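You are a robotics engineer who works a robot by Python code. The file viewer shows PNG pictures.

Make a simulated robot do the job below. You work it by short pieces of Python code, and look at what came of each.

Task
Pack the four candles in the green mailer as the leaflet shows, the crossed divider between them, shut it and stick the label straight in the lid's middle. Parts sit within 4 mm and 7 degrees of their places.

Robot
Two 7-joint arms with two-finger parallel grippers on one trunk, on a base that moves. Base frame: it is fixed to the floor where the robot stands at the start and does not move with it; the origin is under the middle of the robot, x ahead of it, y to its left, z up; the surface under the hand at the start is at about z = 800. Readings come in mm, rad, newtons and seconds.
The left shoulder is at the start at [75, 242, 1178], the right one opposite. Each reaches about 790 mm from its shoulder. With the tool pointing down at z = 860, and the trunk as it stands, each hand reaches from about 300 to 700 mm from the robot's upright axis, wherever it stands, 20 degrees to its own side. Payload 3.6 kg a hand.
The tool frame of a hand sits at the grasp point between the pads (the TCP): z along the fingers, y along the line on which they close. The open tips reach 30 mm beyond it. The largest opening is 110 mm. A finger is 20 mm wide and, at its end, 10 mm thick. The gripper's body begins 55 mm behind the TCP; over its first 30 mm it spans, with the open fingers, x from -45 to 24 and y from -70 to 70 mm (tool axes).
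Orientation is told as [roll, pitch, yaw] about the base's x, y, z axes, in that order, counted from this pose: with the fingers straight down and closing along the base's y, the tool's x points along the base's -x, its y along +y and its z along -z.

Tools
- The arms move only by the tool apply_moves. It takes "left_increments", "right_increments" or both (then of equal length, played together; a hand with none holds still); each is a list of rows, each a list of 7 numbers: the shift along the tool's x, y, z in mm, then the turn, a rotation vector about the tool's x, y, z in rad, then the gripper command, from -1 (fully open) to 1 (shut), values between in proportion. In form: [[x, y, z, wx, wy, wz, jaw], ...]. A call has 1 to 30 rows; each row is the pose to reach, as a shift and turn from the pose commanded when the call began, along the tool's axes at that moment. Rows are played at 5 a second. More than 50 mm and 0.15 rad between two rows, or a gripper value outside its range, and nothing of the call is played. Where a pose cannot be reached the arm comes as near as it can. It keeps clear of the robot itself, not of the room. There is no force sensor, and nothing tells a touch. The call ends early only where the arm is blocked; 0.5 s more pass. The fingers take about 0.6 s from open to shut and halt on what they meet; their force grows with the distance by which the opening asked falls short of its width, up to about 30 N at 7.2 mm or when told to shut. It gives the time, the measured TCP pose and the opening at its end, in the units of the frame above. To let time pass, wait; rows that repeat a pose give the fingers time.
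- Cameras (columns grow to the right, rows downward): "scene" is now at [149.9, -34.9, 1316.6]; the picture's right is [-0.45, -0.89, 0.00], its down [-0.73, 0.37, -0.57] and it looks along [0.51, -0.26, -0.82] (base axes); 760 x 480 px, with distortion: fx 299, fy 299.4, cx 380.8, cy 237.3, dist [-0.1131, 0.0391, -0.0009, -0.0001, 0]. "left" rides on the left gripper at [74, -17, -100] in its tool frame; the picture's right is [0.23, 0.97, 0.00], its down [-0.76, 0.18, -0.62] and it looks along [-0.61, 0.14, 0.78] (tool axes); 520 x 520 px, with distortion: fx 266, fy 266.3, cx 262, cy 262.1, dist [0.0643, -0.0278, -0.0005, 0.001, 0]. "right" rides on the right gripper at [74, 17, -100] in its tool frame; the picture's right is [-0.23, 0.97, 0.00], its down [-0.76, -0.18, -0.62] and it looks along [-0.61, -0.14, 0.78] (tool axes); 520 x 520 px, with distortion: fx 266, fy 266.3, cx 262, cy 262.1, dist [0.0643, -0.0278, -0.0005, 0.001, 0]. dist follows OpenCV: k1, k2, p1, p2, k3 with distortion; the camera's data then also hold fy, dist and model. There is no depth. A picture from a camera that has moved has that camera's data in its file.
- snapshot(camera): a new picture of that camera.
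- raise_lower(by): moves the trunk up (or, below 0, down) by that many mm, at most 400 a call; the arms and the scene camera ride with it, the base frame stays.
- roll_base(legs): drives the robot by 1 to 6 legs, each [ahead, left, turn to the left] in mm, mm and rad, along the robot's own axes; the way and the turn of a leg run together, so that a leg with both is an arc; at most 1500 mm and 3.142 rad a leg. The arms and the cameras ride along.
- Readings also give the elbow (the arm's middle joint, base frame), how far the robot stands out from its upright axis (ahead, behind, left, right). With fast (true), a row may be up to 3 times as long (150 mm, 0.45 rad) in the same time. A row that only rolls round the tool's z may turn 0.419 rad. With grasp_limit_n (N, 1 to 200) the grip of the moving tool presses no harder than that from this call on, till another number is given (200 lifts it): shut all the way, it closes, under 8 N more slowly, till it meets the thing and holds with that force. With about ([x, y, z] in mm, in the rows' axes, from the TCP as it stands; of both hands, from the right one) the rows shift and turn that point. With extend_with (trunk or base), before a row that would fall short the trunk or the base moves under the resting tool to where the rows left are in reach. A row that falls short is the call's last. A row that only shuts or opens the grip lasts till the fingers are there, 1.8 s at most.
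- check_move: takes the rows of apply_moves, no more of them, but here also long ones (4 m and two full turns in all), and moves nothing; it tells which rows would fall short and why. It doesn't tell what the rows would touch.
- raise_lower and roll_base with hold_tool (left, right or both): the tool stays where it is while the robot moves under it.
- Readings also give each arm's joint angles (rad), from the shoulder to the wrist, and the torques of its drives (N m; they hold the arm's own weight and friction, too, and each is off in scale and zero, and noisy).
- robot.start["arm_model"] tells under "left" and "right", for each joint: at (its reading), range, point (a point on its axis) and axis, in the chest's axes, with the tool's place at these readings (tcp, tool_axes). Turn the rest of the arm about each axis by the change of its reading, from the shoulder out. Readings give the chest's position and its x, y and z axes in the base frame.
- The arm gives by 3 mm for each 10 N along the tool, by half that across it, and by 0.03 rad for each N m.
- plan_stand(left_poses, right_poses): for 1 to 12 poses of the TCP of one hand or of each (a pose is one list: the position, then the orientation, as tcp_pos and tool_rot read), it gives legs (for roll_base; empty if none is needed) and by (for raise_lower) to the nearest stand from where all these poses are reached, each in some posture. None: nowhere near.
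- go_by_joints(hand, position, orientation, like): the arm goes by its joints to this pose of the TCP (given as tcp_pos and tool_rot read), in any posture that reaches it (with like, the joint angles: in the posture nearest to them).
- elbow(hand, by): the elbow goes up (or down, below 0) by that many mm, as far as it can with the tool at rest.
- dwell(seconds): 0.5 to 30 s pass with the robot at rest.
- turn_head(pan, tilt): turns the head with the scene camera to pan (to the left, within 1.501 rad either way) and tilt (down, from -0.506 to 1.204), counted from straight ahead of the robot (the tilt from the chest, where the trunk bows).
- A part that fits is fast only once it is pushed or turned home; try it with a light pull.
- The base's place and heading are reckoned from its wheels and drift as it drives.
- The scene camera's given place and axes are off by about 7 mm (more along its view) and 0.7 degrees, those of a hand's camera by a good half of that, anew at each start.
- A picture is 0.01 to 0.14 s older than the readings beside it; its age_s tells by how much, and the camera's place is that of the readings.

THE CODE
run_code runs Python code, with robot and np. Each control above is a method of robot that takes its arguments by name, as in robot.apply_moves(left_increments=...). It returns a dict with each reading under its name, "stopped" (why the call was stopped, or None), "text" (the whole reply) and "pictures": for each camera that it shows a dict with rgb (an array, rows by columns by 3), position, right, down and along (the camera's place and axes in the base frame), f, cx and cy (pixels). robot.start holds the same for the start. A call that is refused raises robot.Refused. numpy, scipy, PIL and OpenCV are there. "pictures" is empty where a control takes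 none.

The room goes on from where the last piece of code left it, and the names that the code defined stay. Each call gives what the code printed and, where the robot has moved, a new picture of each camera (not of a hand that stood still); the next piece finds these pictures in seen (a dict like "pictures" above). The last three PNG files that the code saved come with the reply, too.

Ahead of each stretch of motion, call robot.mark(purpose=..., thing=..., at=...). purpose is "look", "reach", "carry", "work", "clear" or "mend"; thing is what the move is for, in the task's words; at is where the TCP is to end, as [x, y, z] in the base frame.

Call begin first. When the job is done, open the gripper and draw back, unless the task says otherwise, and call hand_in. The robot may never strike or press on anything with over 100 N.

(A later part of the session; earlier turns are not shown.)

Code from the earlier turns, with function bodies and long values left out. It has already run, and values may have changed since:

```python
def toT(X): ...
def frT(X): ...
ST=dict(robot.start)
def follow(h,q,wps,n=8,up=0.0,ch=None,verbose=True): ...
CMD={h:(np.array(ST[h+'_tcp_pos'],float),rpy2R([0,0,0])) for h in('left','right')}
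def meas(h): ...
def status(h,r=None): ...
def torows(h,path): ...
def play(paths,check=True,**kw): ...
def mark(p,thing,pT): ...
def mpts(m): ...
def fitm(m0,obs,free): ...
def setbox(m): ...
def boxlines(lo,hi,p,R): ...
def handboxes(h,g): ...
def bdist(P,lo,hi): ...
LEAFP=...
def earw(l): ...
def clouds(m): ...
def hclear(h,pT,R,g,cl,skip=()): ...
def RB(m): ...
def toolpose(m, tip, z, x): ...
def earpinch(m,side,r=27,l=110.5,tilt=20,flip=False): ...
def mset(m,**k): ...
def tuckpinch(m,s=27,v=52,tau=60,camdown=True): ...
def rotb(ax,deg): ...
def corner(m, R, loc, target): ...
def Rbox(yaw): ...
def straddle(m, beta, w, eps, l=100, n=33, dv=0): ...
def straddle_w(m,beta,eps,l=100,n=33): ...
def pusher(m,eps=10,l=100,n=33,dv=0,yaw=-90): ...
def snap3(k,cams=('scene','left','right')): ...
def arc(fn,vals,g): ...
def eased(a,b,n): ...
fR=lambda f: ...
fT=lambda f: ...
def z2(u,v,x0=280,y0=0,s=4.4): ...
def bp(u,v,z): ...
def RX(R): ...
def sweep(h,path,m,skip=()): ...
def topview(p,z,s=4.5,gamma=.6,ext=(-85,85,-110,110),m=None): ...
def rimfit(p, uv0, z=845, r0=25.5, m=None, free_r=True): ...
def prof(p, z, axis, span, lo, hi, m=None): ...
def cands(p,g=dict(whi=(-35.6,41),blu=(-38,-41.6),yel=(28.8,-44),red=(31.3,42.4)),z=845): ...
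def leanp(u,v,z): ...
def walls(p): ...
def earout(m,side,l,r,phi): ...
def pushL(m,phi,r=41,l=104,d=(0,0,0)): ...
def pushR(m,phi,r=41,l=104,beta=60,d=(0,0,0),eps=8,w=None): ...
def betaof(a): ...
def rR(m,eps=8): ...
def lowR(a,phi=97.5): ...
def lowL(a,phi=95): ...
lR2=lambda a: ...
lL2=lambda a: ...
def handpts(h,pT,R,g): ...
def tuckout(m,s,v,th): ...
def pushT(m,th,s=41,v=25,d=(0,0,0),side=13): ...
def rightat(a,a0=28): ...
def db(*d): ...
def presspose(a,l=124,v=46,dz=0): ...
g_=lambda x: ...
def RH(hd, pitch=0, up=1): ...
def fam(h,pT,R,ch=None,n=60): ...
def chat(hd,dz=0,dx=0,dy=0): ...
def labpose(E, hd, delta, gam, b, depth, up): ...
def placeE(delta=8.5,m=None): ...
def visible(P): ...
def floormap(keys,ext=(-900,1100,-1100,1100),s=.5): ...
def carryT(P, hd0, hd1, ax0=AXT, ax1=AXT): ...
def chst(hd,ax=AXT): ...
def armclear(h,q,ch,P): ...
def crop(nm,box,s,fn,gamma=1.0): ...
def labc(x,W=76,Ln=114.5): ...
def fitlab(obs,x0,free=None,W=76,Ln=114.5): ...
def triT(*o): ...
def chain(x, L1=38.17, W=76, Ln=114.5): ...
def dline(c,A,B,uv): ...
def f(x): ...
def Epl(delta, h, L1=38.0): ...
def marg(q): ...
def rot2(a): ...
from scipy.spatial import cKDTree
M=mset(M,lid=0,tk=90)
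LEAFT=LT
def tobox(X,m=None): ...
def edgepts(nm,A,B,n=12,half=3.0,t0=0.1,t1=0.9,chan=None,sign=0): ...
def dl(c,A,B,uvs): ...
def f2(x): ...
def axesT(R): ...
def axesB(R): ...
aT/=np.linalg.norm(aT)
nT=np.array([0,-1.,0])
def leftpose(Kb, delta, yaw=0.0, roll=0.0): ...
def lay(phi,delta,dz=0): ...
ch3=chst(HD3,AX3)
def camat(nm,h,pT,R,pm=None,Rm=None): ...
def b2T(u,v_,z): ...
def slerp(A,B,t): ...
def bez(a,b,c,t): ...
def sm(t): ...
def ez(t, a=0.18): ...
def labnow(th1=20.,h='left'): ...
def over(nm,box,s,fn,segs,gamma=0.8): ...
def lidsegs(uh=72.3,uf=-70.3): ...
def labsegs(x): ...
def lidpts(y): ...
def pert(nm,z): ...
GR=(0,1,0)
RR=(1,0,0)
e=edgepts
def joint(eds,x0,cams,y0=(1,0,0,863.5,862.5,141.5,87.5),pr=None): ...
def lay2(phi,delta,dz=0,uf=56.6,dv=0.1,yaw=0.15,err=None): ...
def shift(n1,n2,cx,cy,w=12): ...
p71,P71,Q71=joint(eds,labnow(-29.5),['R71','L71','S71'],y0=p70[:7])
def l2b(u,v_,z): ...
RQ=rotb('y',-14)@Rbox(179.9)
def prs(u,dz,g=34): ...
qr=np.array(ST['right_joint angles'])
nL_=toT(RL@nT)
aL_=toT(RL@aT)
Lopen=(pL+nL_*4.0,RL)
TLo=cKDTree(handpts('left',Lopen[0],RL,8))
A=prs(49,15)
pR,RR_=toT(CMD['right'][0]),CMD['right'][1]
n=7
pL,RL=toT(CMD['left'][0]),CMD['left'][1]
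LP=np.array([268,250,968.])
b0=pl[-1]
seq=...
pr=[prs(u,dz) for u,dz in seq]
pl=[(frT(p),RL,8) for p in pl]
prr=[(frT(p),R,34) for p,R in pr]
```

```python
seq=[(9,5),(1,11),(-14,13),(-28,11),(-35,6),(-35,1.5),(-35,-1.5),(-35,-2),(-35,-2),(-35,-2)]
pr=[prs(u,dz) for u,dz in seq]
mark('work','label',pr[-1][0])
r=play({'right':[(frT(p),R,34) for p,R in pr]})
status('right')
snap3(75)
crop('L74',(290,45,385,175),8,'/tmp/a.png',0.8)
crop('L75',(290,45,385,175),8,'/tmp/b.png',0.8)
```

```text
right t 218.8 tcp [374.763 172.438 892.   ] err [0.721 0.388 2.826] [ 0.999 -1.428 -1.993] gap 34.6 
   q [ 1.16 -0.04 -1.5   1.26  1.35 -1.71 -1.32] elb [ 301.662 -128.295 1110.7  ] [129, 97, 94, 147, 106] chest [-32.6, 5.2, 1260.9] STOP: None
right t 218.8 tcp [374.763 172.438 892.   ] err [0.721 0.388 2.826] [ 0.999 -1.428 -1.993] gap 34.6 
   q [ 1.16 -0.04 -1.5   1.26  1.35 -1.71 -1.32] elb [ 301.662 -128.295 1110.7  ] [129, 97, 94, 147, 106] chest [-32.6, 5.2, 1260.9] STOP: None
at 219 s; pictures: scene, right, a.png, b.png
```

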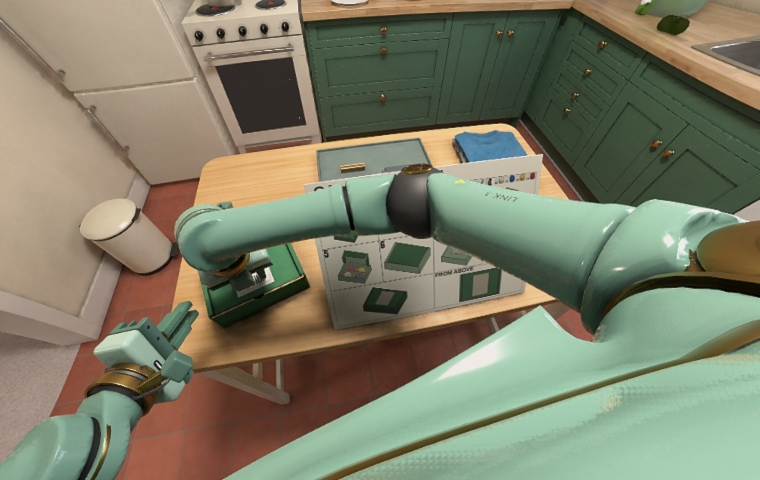

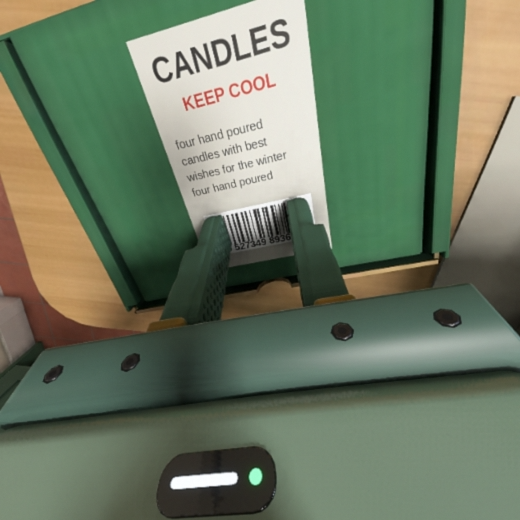

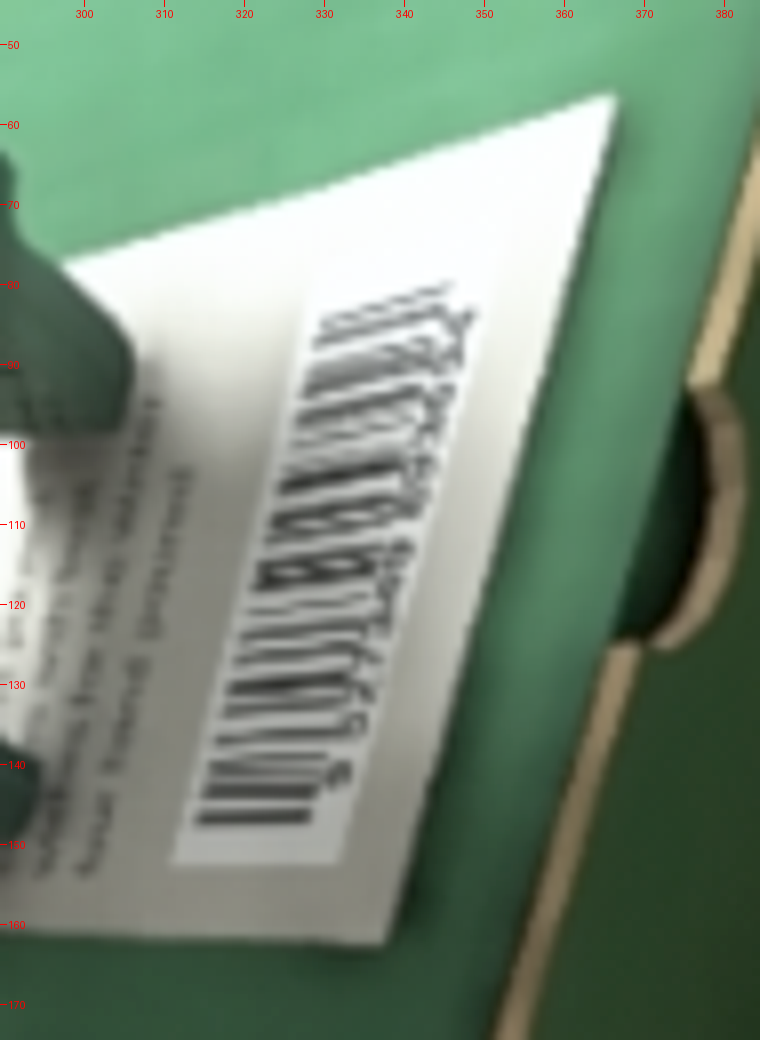

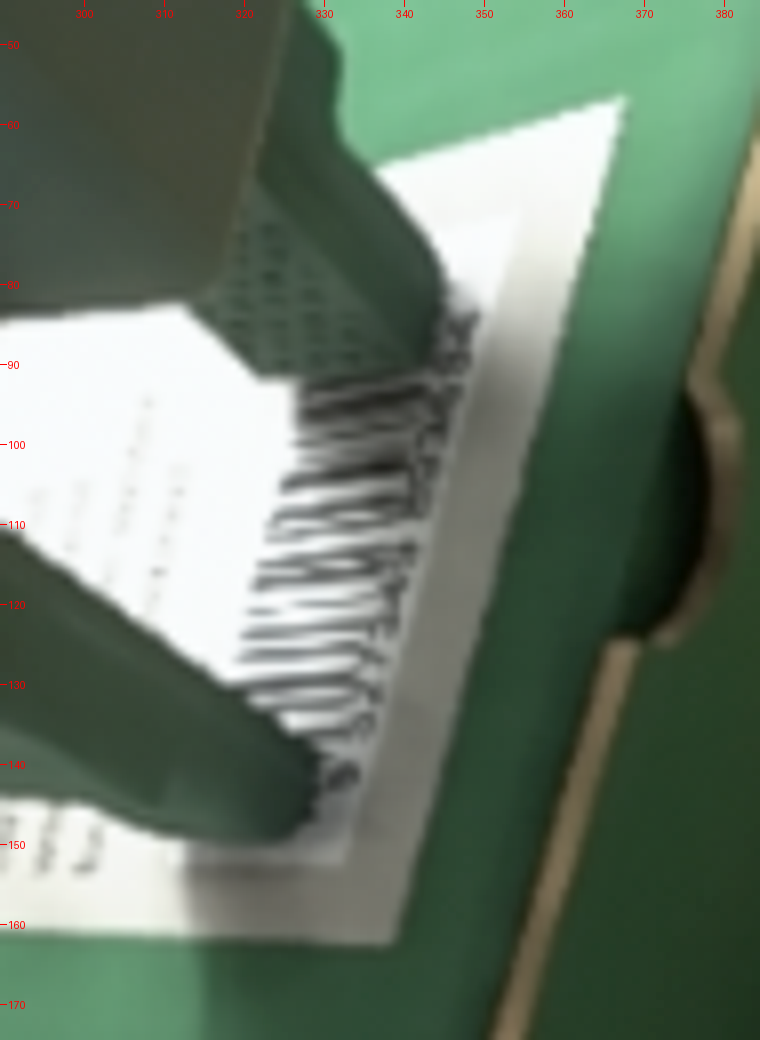

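```python
p0=prs(-35,-2); pE=prs(-45,165)
pr=[]
for t in (0.04,0.13,0.27,0.44,0.62,0.79,0.92,1):
    pr.append((frT(p0[0]+(pE[0]-p0[0])*t),p0[1],34 if t<0.1 else 34+76*min(1,t*1.3)))
print([LEAFT.query(handpts('right',toT(p),R,g))[0].min().round() for p,R,g in pr])
mark('clear','label',pE[0])
r=play({'right':pr})
status('right')
snap3(76)
crop('L76',(290,45,385,175),8,'/tmp/b.png',0.8)
```

```text
[np.float64(83.0), np.float64(83.0), np.float64(84.0), np.float64(88.0), np.float64(80.0), np.float64(74.0), np.float64(75.0), np.float64(77.0)]
right t 220.8 tcp [ 364.419  168.38  1054.8  ] err [-0.046 -0.791 -1.204] [ 3.572  3.518 -0.031] gap 110.1 
   q [ 1.46 -0.   -1.4   1.5   1.82 -2.08 -1.03] elb [ 338.377 -128.149 1203.3  ] [166, 166, 167, 205, 172] chest [-31.7, 5.6, 1260.4] STOP: None
right t 220.8 tcp [ 364.419  168.38  1054.8  ] err [-0.046 -0.791 -1.204] [ 3.572  3.518 -0.031] gap 110.1 
   q [ 1.46 -0.   -1.4   1.5   1.82 -2.08 -1.03] elb [ 338.377 -128.149 1203.3  ] [166, 166, 167, 205, 172] chest [-31.7, 5.6, 1260.4] STOP: None
at 221 s; pictures: scene, right, b.png
```

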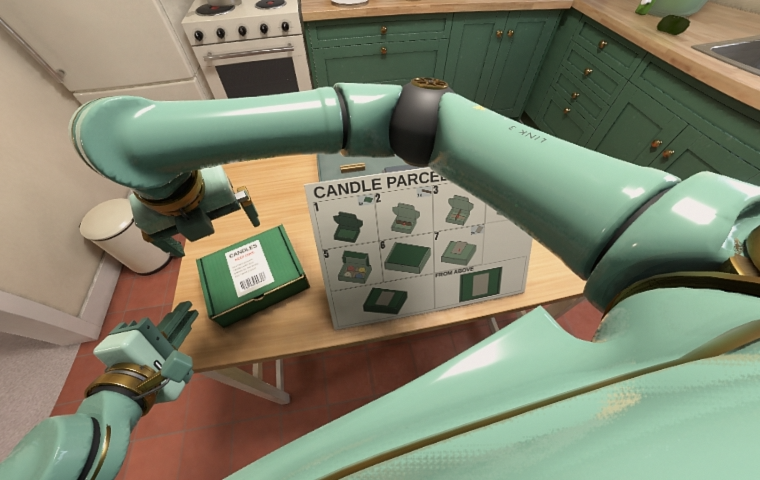

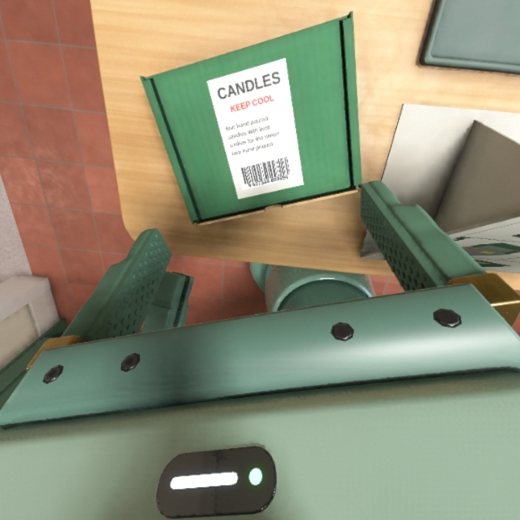

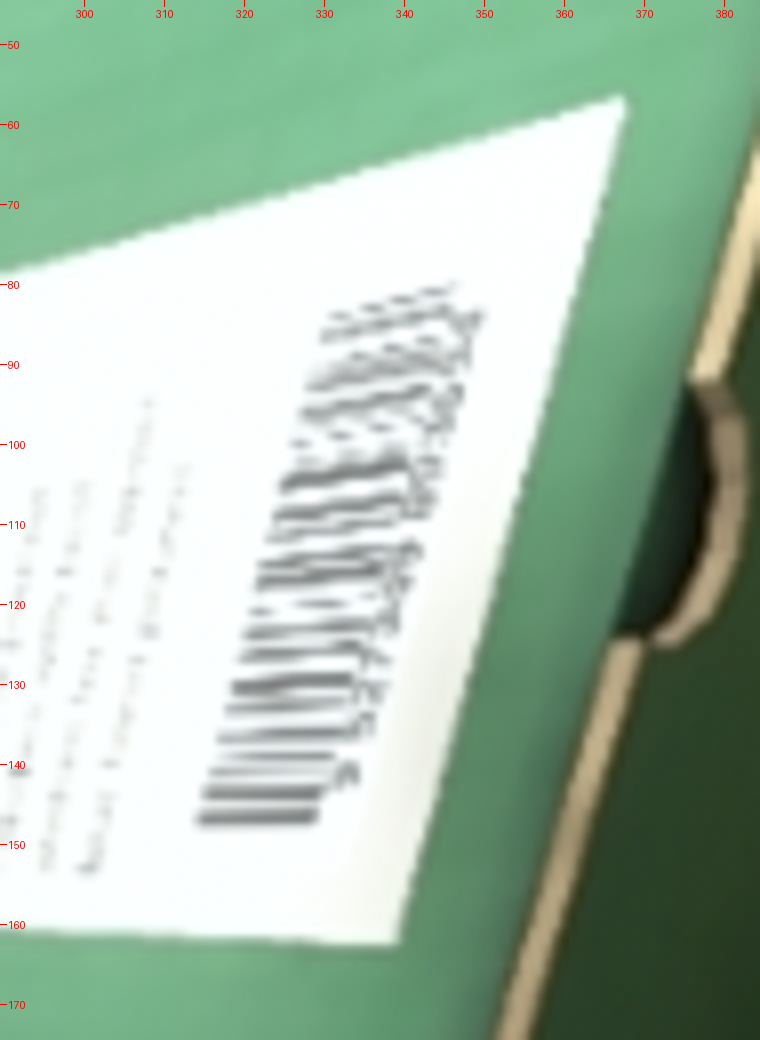

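```python
crop('R76',(130,0,375,235),4,'/tmp/a.png',0.9)
crop('L76',(225,0,460,255),4,'/tmp/b.png',0.8)
crop('S76',(188,215,320,335),8,'/tmp/c.png',0.9)
```

```text
at 221 s; pictures: a.png, b.png, c.png
```

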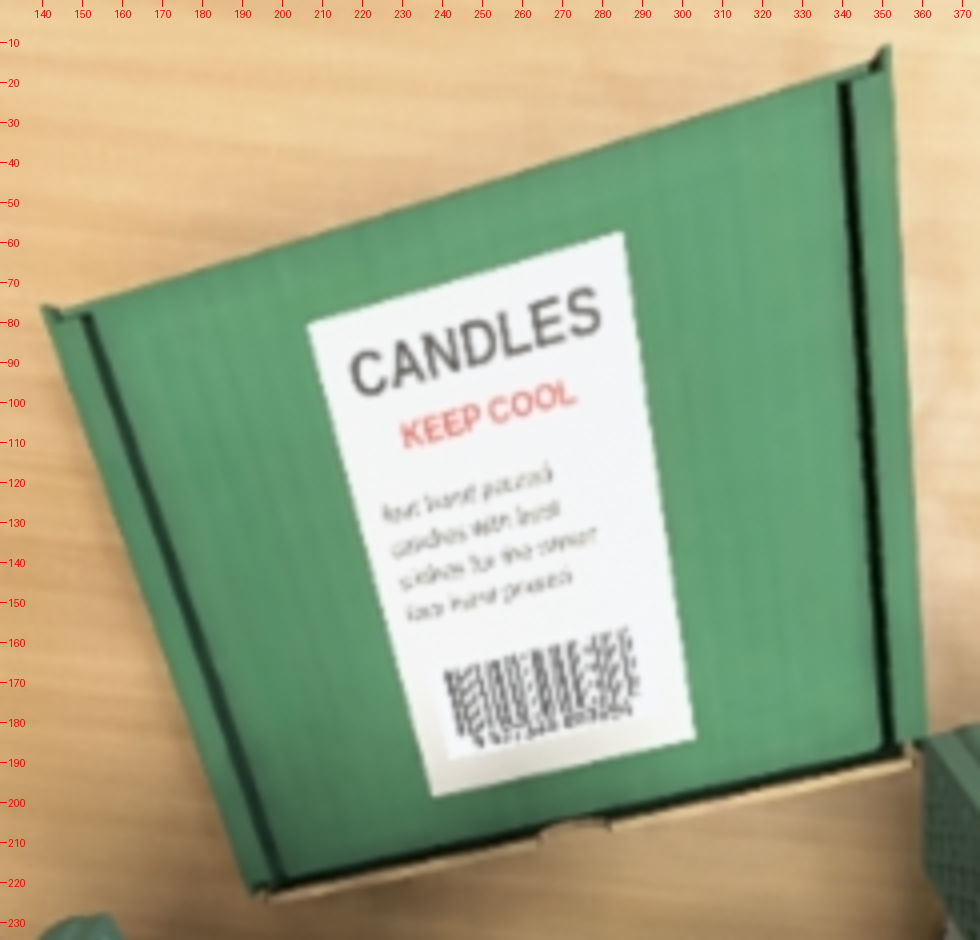

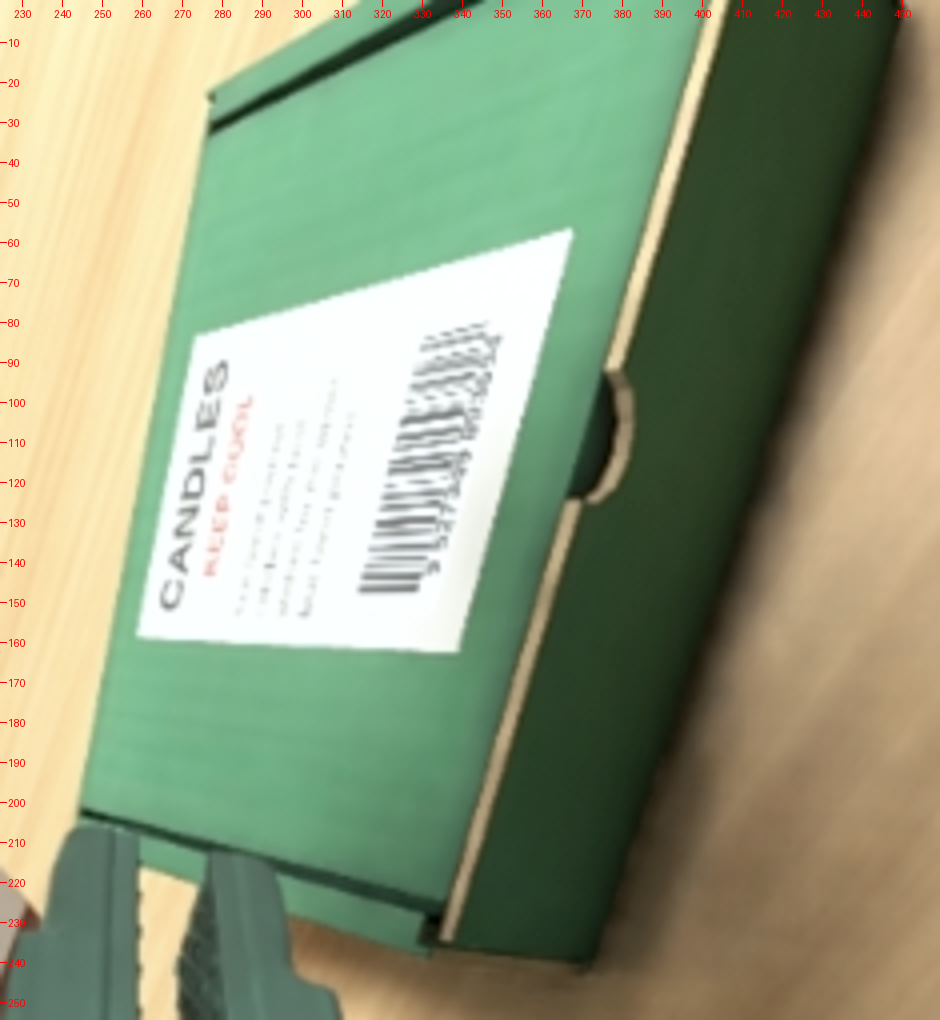

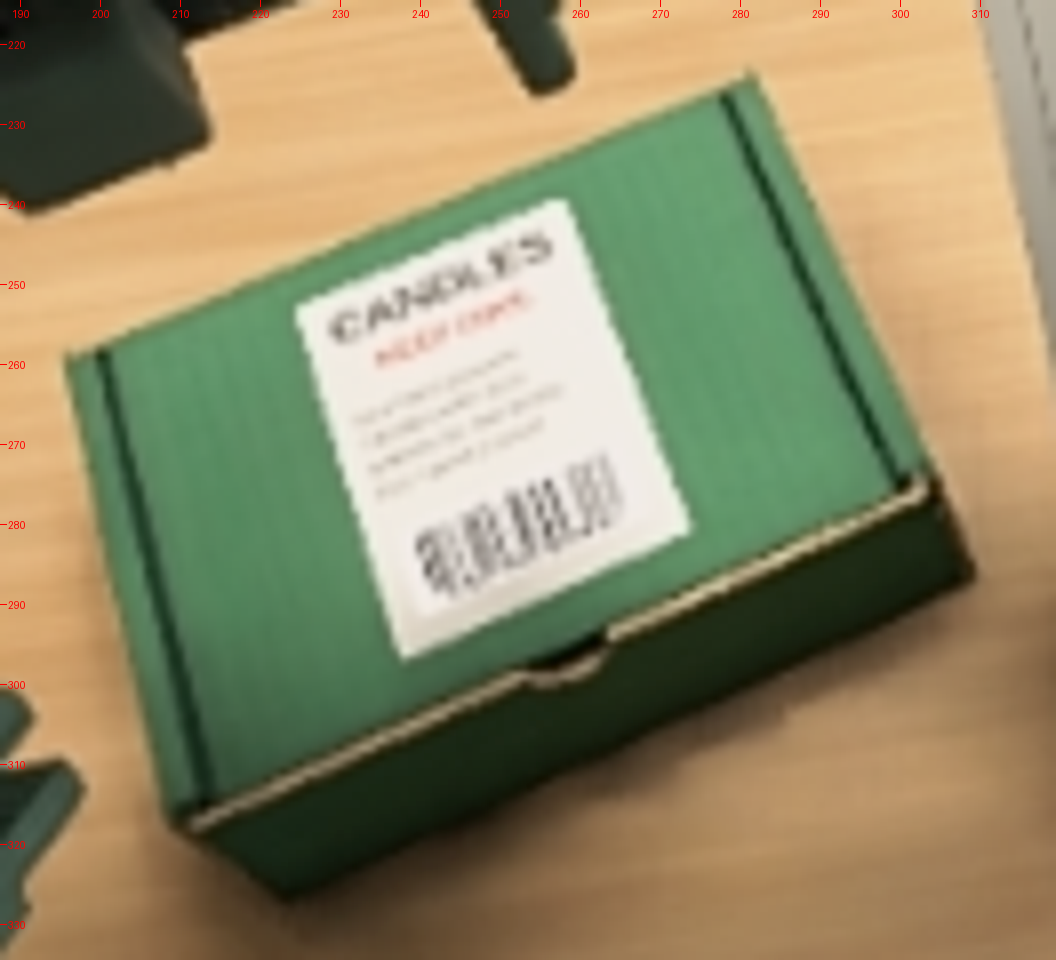

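```python
def quad(nm,c4,half=2):
    fL,fR,nR,nL=c4; mid=lambda a,b:tuple(np.array(a)+(np.array(b)-np.array(a))*0.6)
    return [(nm,'fL','fR',e(nm,fL,fR,8,chan=RR,half=half)),(nm,'nL','nR',e(nm,nL,nR,8,chan=RR,half=half)),
            (nm,'fL','kL',e(nm,fL,nL,6,chan=RR,half=half,t0=.07,t1=.5)),(nm,'kL','nL',e(nm,fL,nL,4,chan=RR,half=half,t0=.76,t1=.94)),
            (nm,'fR','kR',e(nm,fR,nR,6,chan=RR,half=half,t0=.07,t1=.5)),(nm,'kR','nR',e(nm,fR,nR,4,chan=RR,half=half,t0=.76,t1=.94))]
eds=quad('R76',[(206,80.3),(285.3,57),(303.5,184),(237.5,198.7)])+quad('L76',[(258.3,158.5),(273,83.3),(368,56.3),(339.2,162.5)])+quad('S76',[(224,252.6),(258,239),(274,280.8),(237.7,297.2)],1.5)
eds+=[('R76','hL','hR',e('R76',(152.5,77.3),(338.5,19.7),14,chan=RR,t0=.04,t1=.96)),
('R76','hR','qR',e('R76',(338.7,20.5),(349.8,186),12,chan=GR,half=1.5,sign=1)),
('R76','hL','qL',e('R76',(152.7,78),(200.8,218.5),12,chan=GR,half=1.5,sign=-1)),
('R76','qR','qL',e('R76',(349.5,186.3),(201,219),12,chan=GR,half=1.5,sign=1)),
('L76','hL','hR',e('L76',(244.8,200),(276.2,34),12,chan=RR)),
('L76','hR','qR',e('L76',(276.5,33.5),(343,1.5),8,chan=GR,half=2,sign=1)),
('L76','hL','qL',e('L76',(245,201),(335,224.8),10,chan=GR,half=1.5,sign=-1)),
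('S76','hL','hR',e('S76',(201.3,257.8),(277,226.3),10,chan=RR,half=2)),
('S76','hR','qR',e('S76',(277.3,226.5),(299,275),8,chan=GR,half=1.2,sign=1)),('S76','hL','qL',e('S76',(201.3,258.5),(214,313),8,chan=GR,half=1.2,sign=-1))]
E0=Q71['cen']-Q71['ua']*58+[0,0,0]
p76,P76,Q76=joint(eds,np.array([*E0,16.5,-1,0,0,0]),['R76','L76','S76'],y0=p71[:7])
for k in ('nL','nR','fL','fR'): print(k,[(P76[k]-Q76['cen'])@Q76[a] for a in ('ua','va')])
```

```text
lid [  3.27    1.713  -0.03  863.99  859.702 143.427  87.43 ] 
label [358.726 167.036 860.841  16.696  -1.637   0.013  -0.773   0.   ] [ 38.492  76.066 113.72 ] 
cams [[ 0.19   0.213 -1.678  0.121 -0.063 -0.043]
 [-0.151 -0.179  0.735 -0.141  0.017 -0.08 ]
 [-0.038 -0.033  0.365  0.066 -0.05   0.071]]
rel {'n': array([-57.7,  -0.2,  -1. ]), 'k': array([-19.2,  -0.3,   0.1]), 'f': array([55.9, -0.3,  3.3]), 'fL': array([56. , 37.7,  3.3]), 'fR': array([ 55.9, -38.4,   3.2])} yaw -0.07336825109199108
nL [np.float64(-57.67383005554223), np.float64(37.830517730758714)]
nR [np.float64(-57.77074023107062), np.float64(-38.23549241735383)]
fL [np.float64(55.96413875335613), np.float64(37.68477176068922)]
fR [np.float64(55.867228577827746), np.float64(-38.381238387423316)]
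at 221 s; pictures: none, as the robot has not moved
```

```python
pL,RL=toT(CMD['left'][0]),CMD['left'][1]
LE=np.array([262,300,995.])
pl=[(frT(pL+(LE-pL)*t),RL,g) for t,g in ((0.15,35),(0.42,70),(0.7,100),(0.92,110),(1,110))]
print(robot.check_move(left_increments=torows('left',pl))['text'][:200])
hr_=cKDTree(handpts('right',toT(meas('right')[0]),meas('right')[1],110))
print([hr_.query(handpts('left',toT(p),R,g))[0].min().round() for p,R,g in pl])
mark('clear','green mailer',LE)
r=play({'left':pl})
status('left')
snap3(77)
print([shift('S76','S77',*xy,w=9) for xy in ((281,226),(303,277),(240,292),(338,322))])
```

```text
every row is in reach
[np.float64(55.0), np.float64(46.0), np.float64(50.0), np.float64(60.0), np.float64(64.0)]
left t 222.2 tcp [262.292 298.927 993.9  ] err [ 0.292 -1.073 -1.1  ] [0.923 0.203 2.293] gap 109.8 
   q [ 0.59  1.32 -1.23  2.43  2.65  0.82 -0.14] elb [ -87.952  530.928 1172.3  ] [567, 619, 423, 381, 313] chest [-31.6, 5.6, 1260.3] STOP: None
left t 222.2 tcp [262.292 298.927 993.9  ] err [ 0.292 -1.073 -1.1  ] [0.923 0.203 2.293] gap 109.8 
   q [ 0.59  1.32 -1.23  2.43  2.65  0.82 -0.14] elb [ -87.952  530.928 1172.3  ] [567, 619, 423, 381, 313] chest [-31.6, 5.6, 1260.3] STOP: None
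[array([ 0.02, -0.01], dtype=float32), array([ 0.03, -0.07], dtype=float32), array([ 0.01, -0.03], dtype=float32), array([-0.  ,  0.01], dtype=float32)]
at 222 s; pictures: scene, left
```

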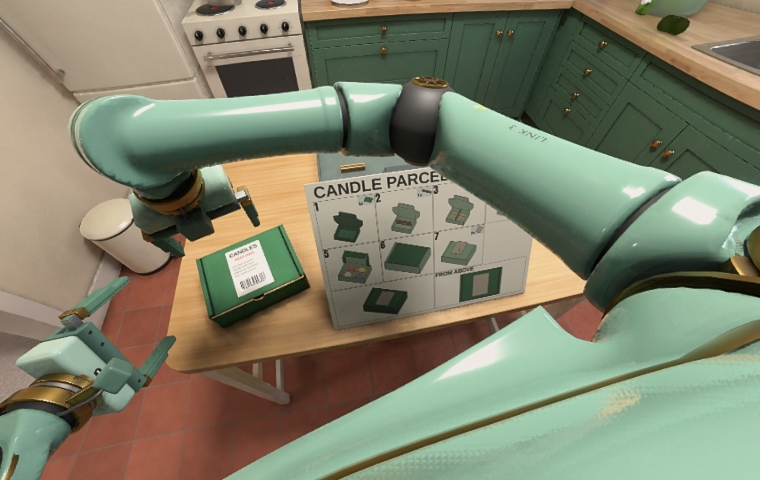

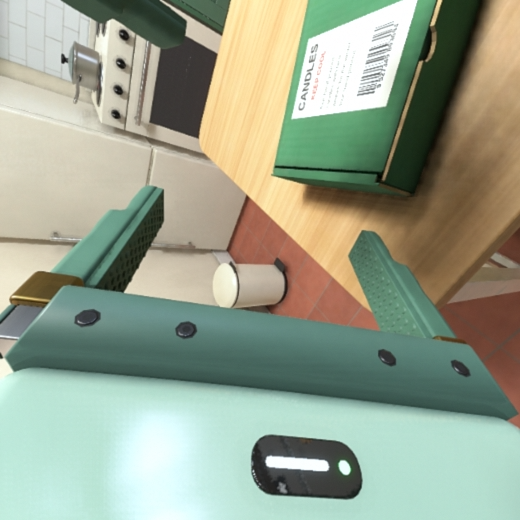

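Request:
hand_in()

```text
Handed in.
```

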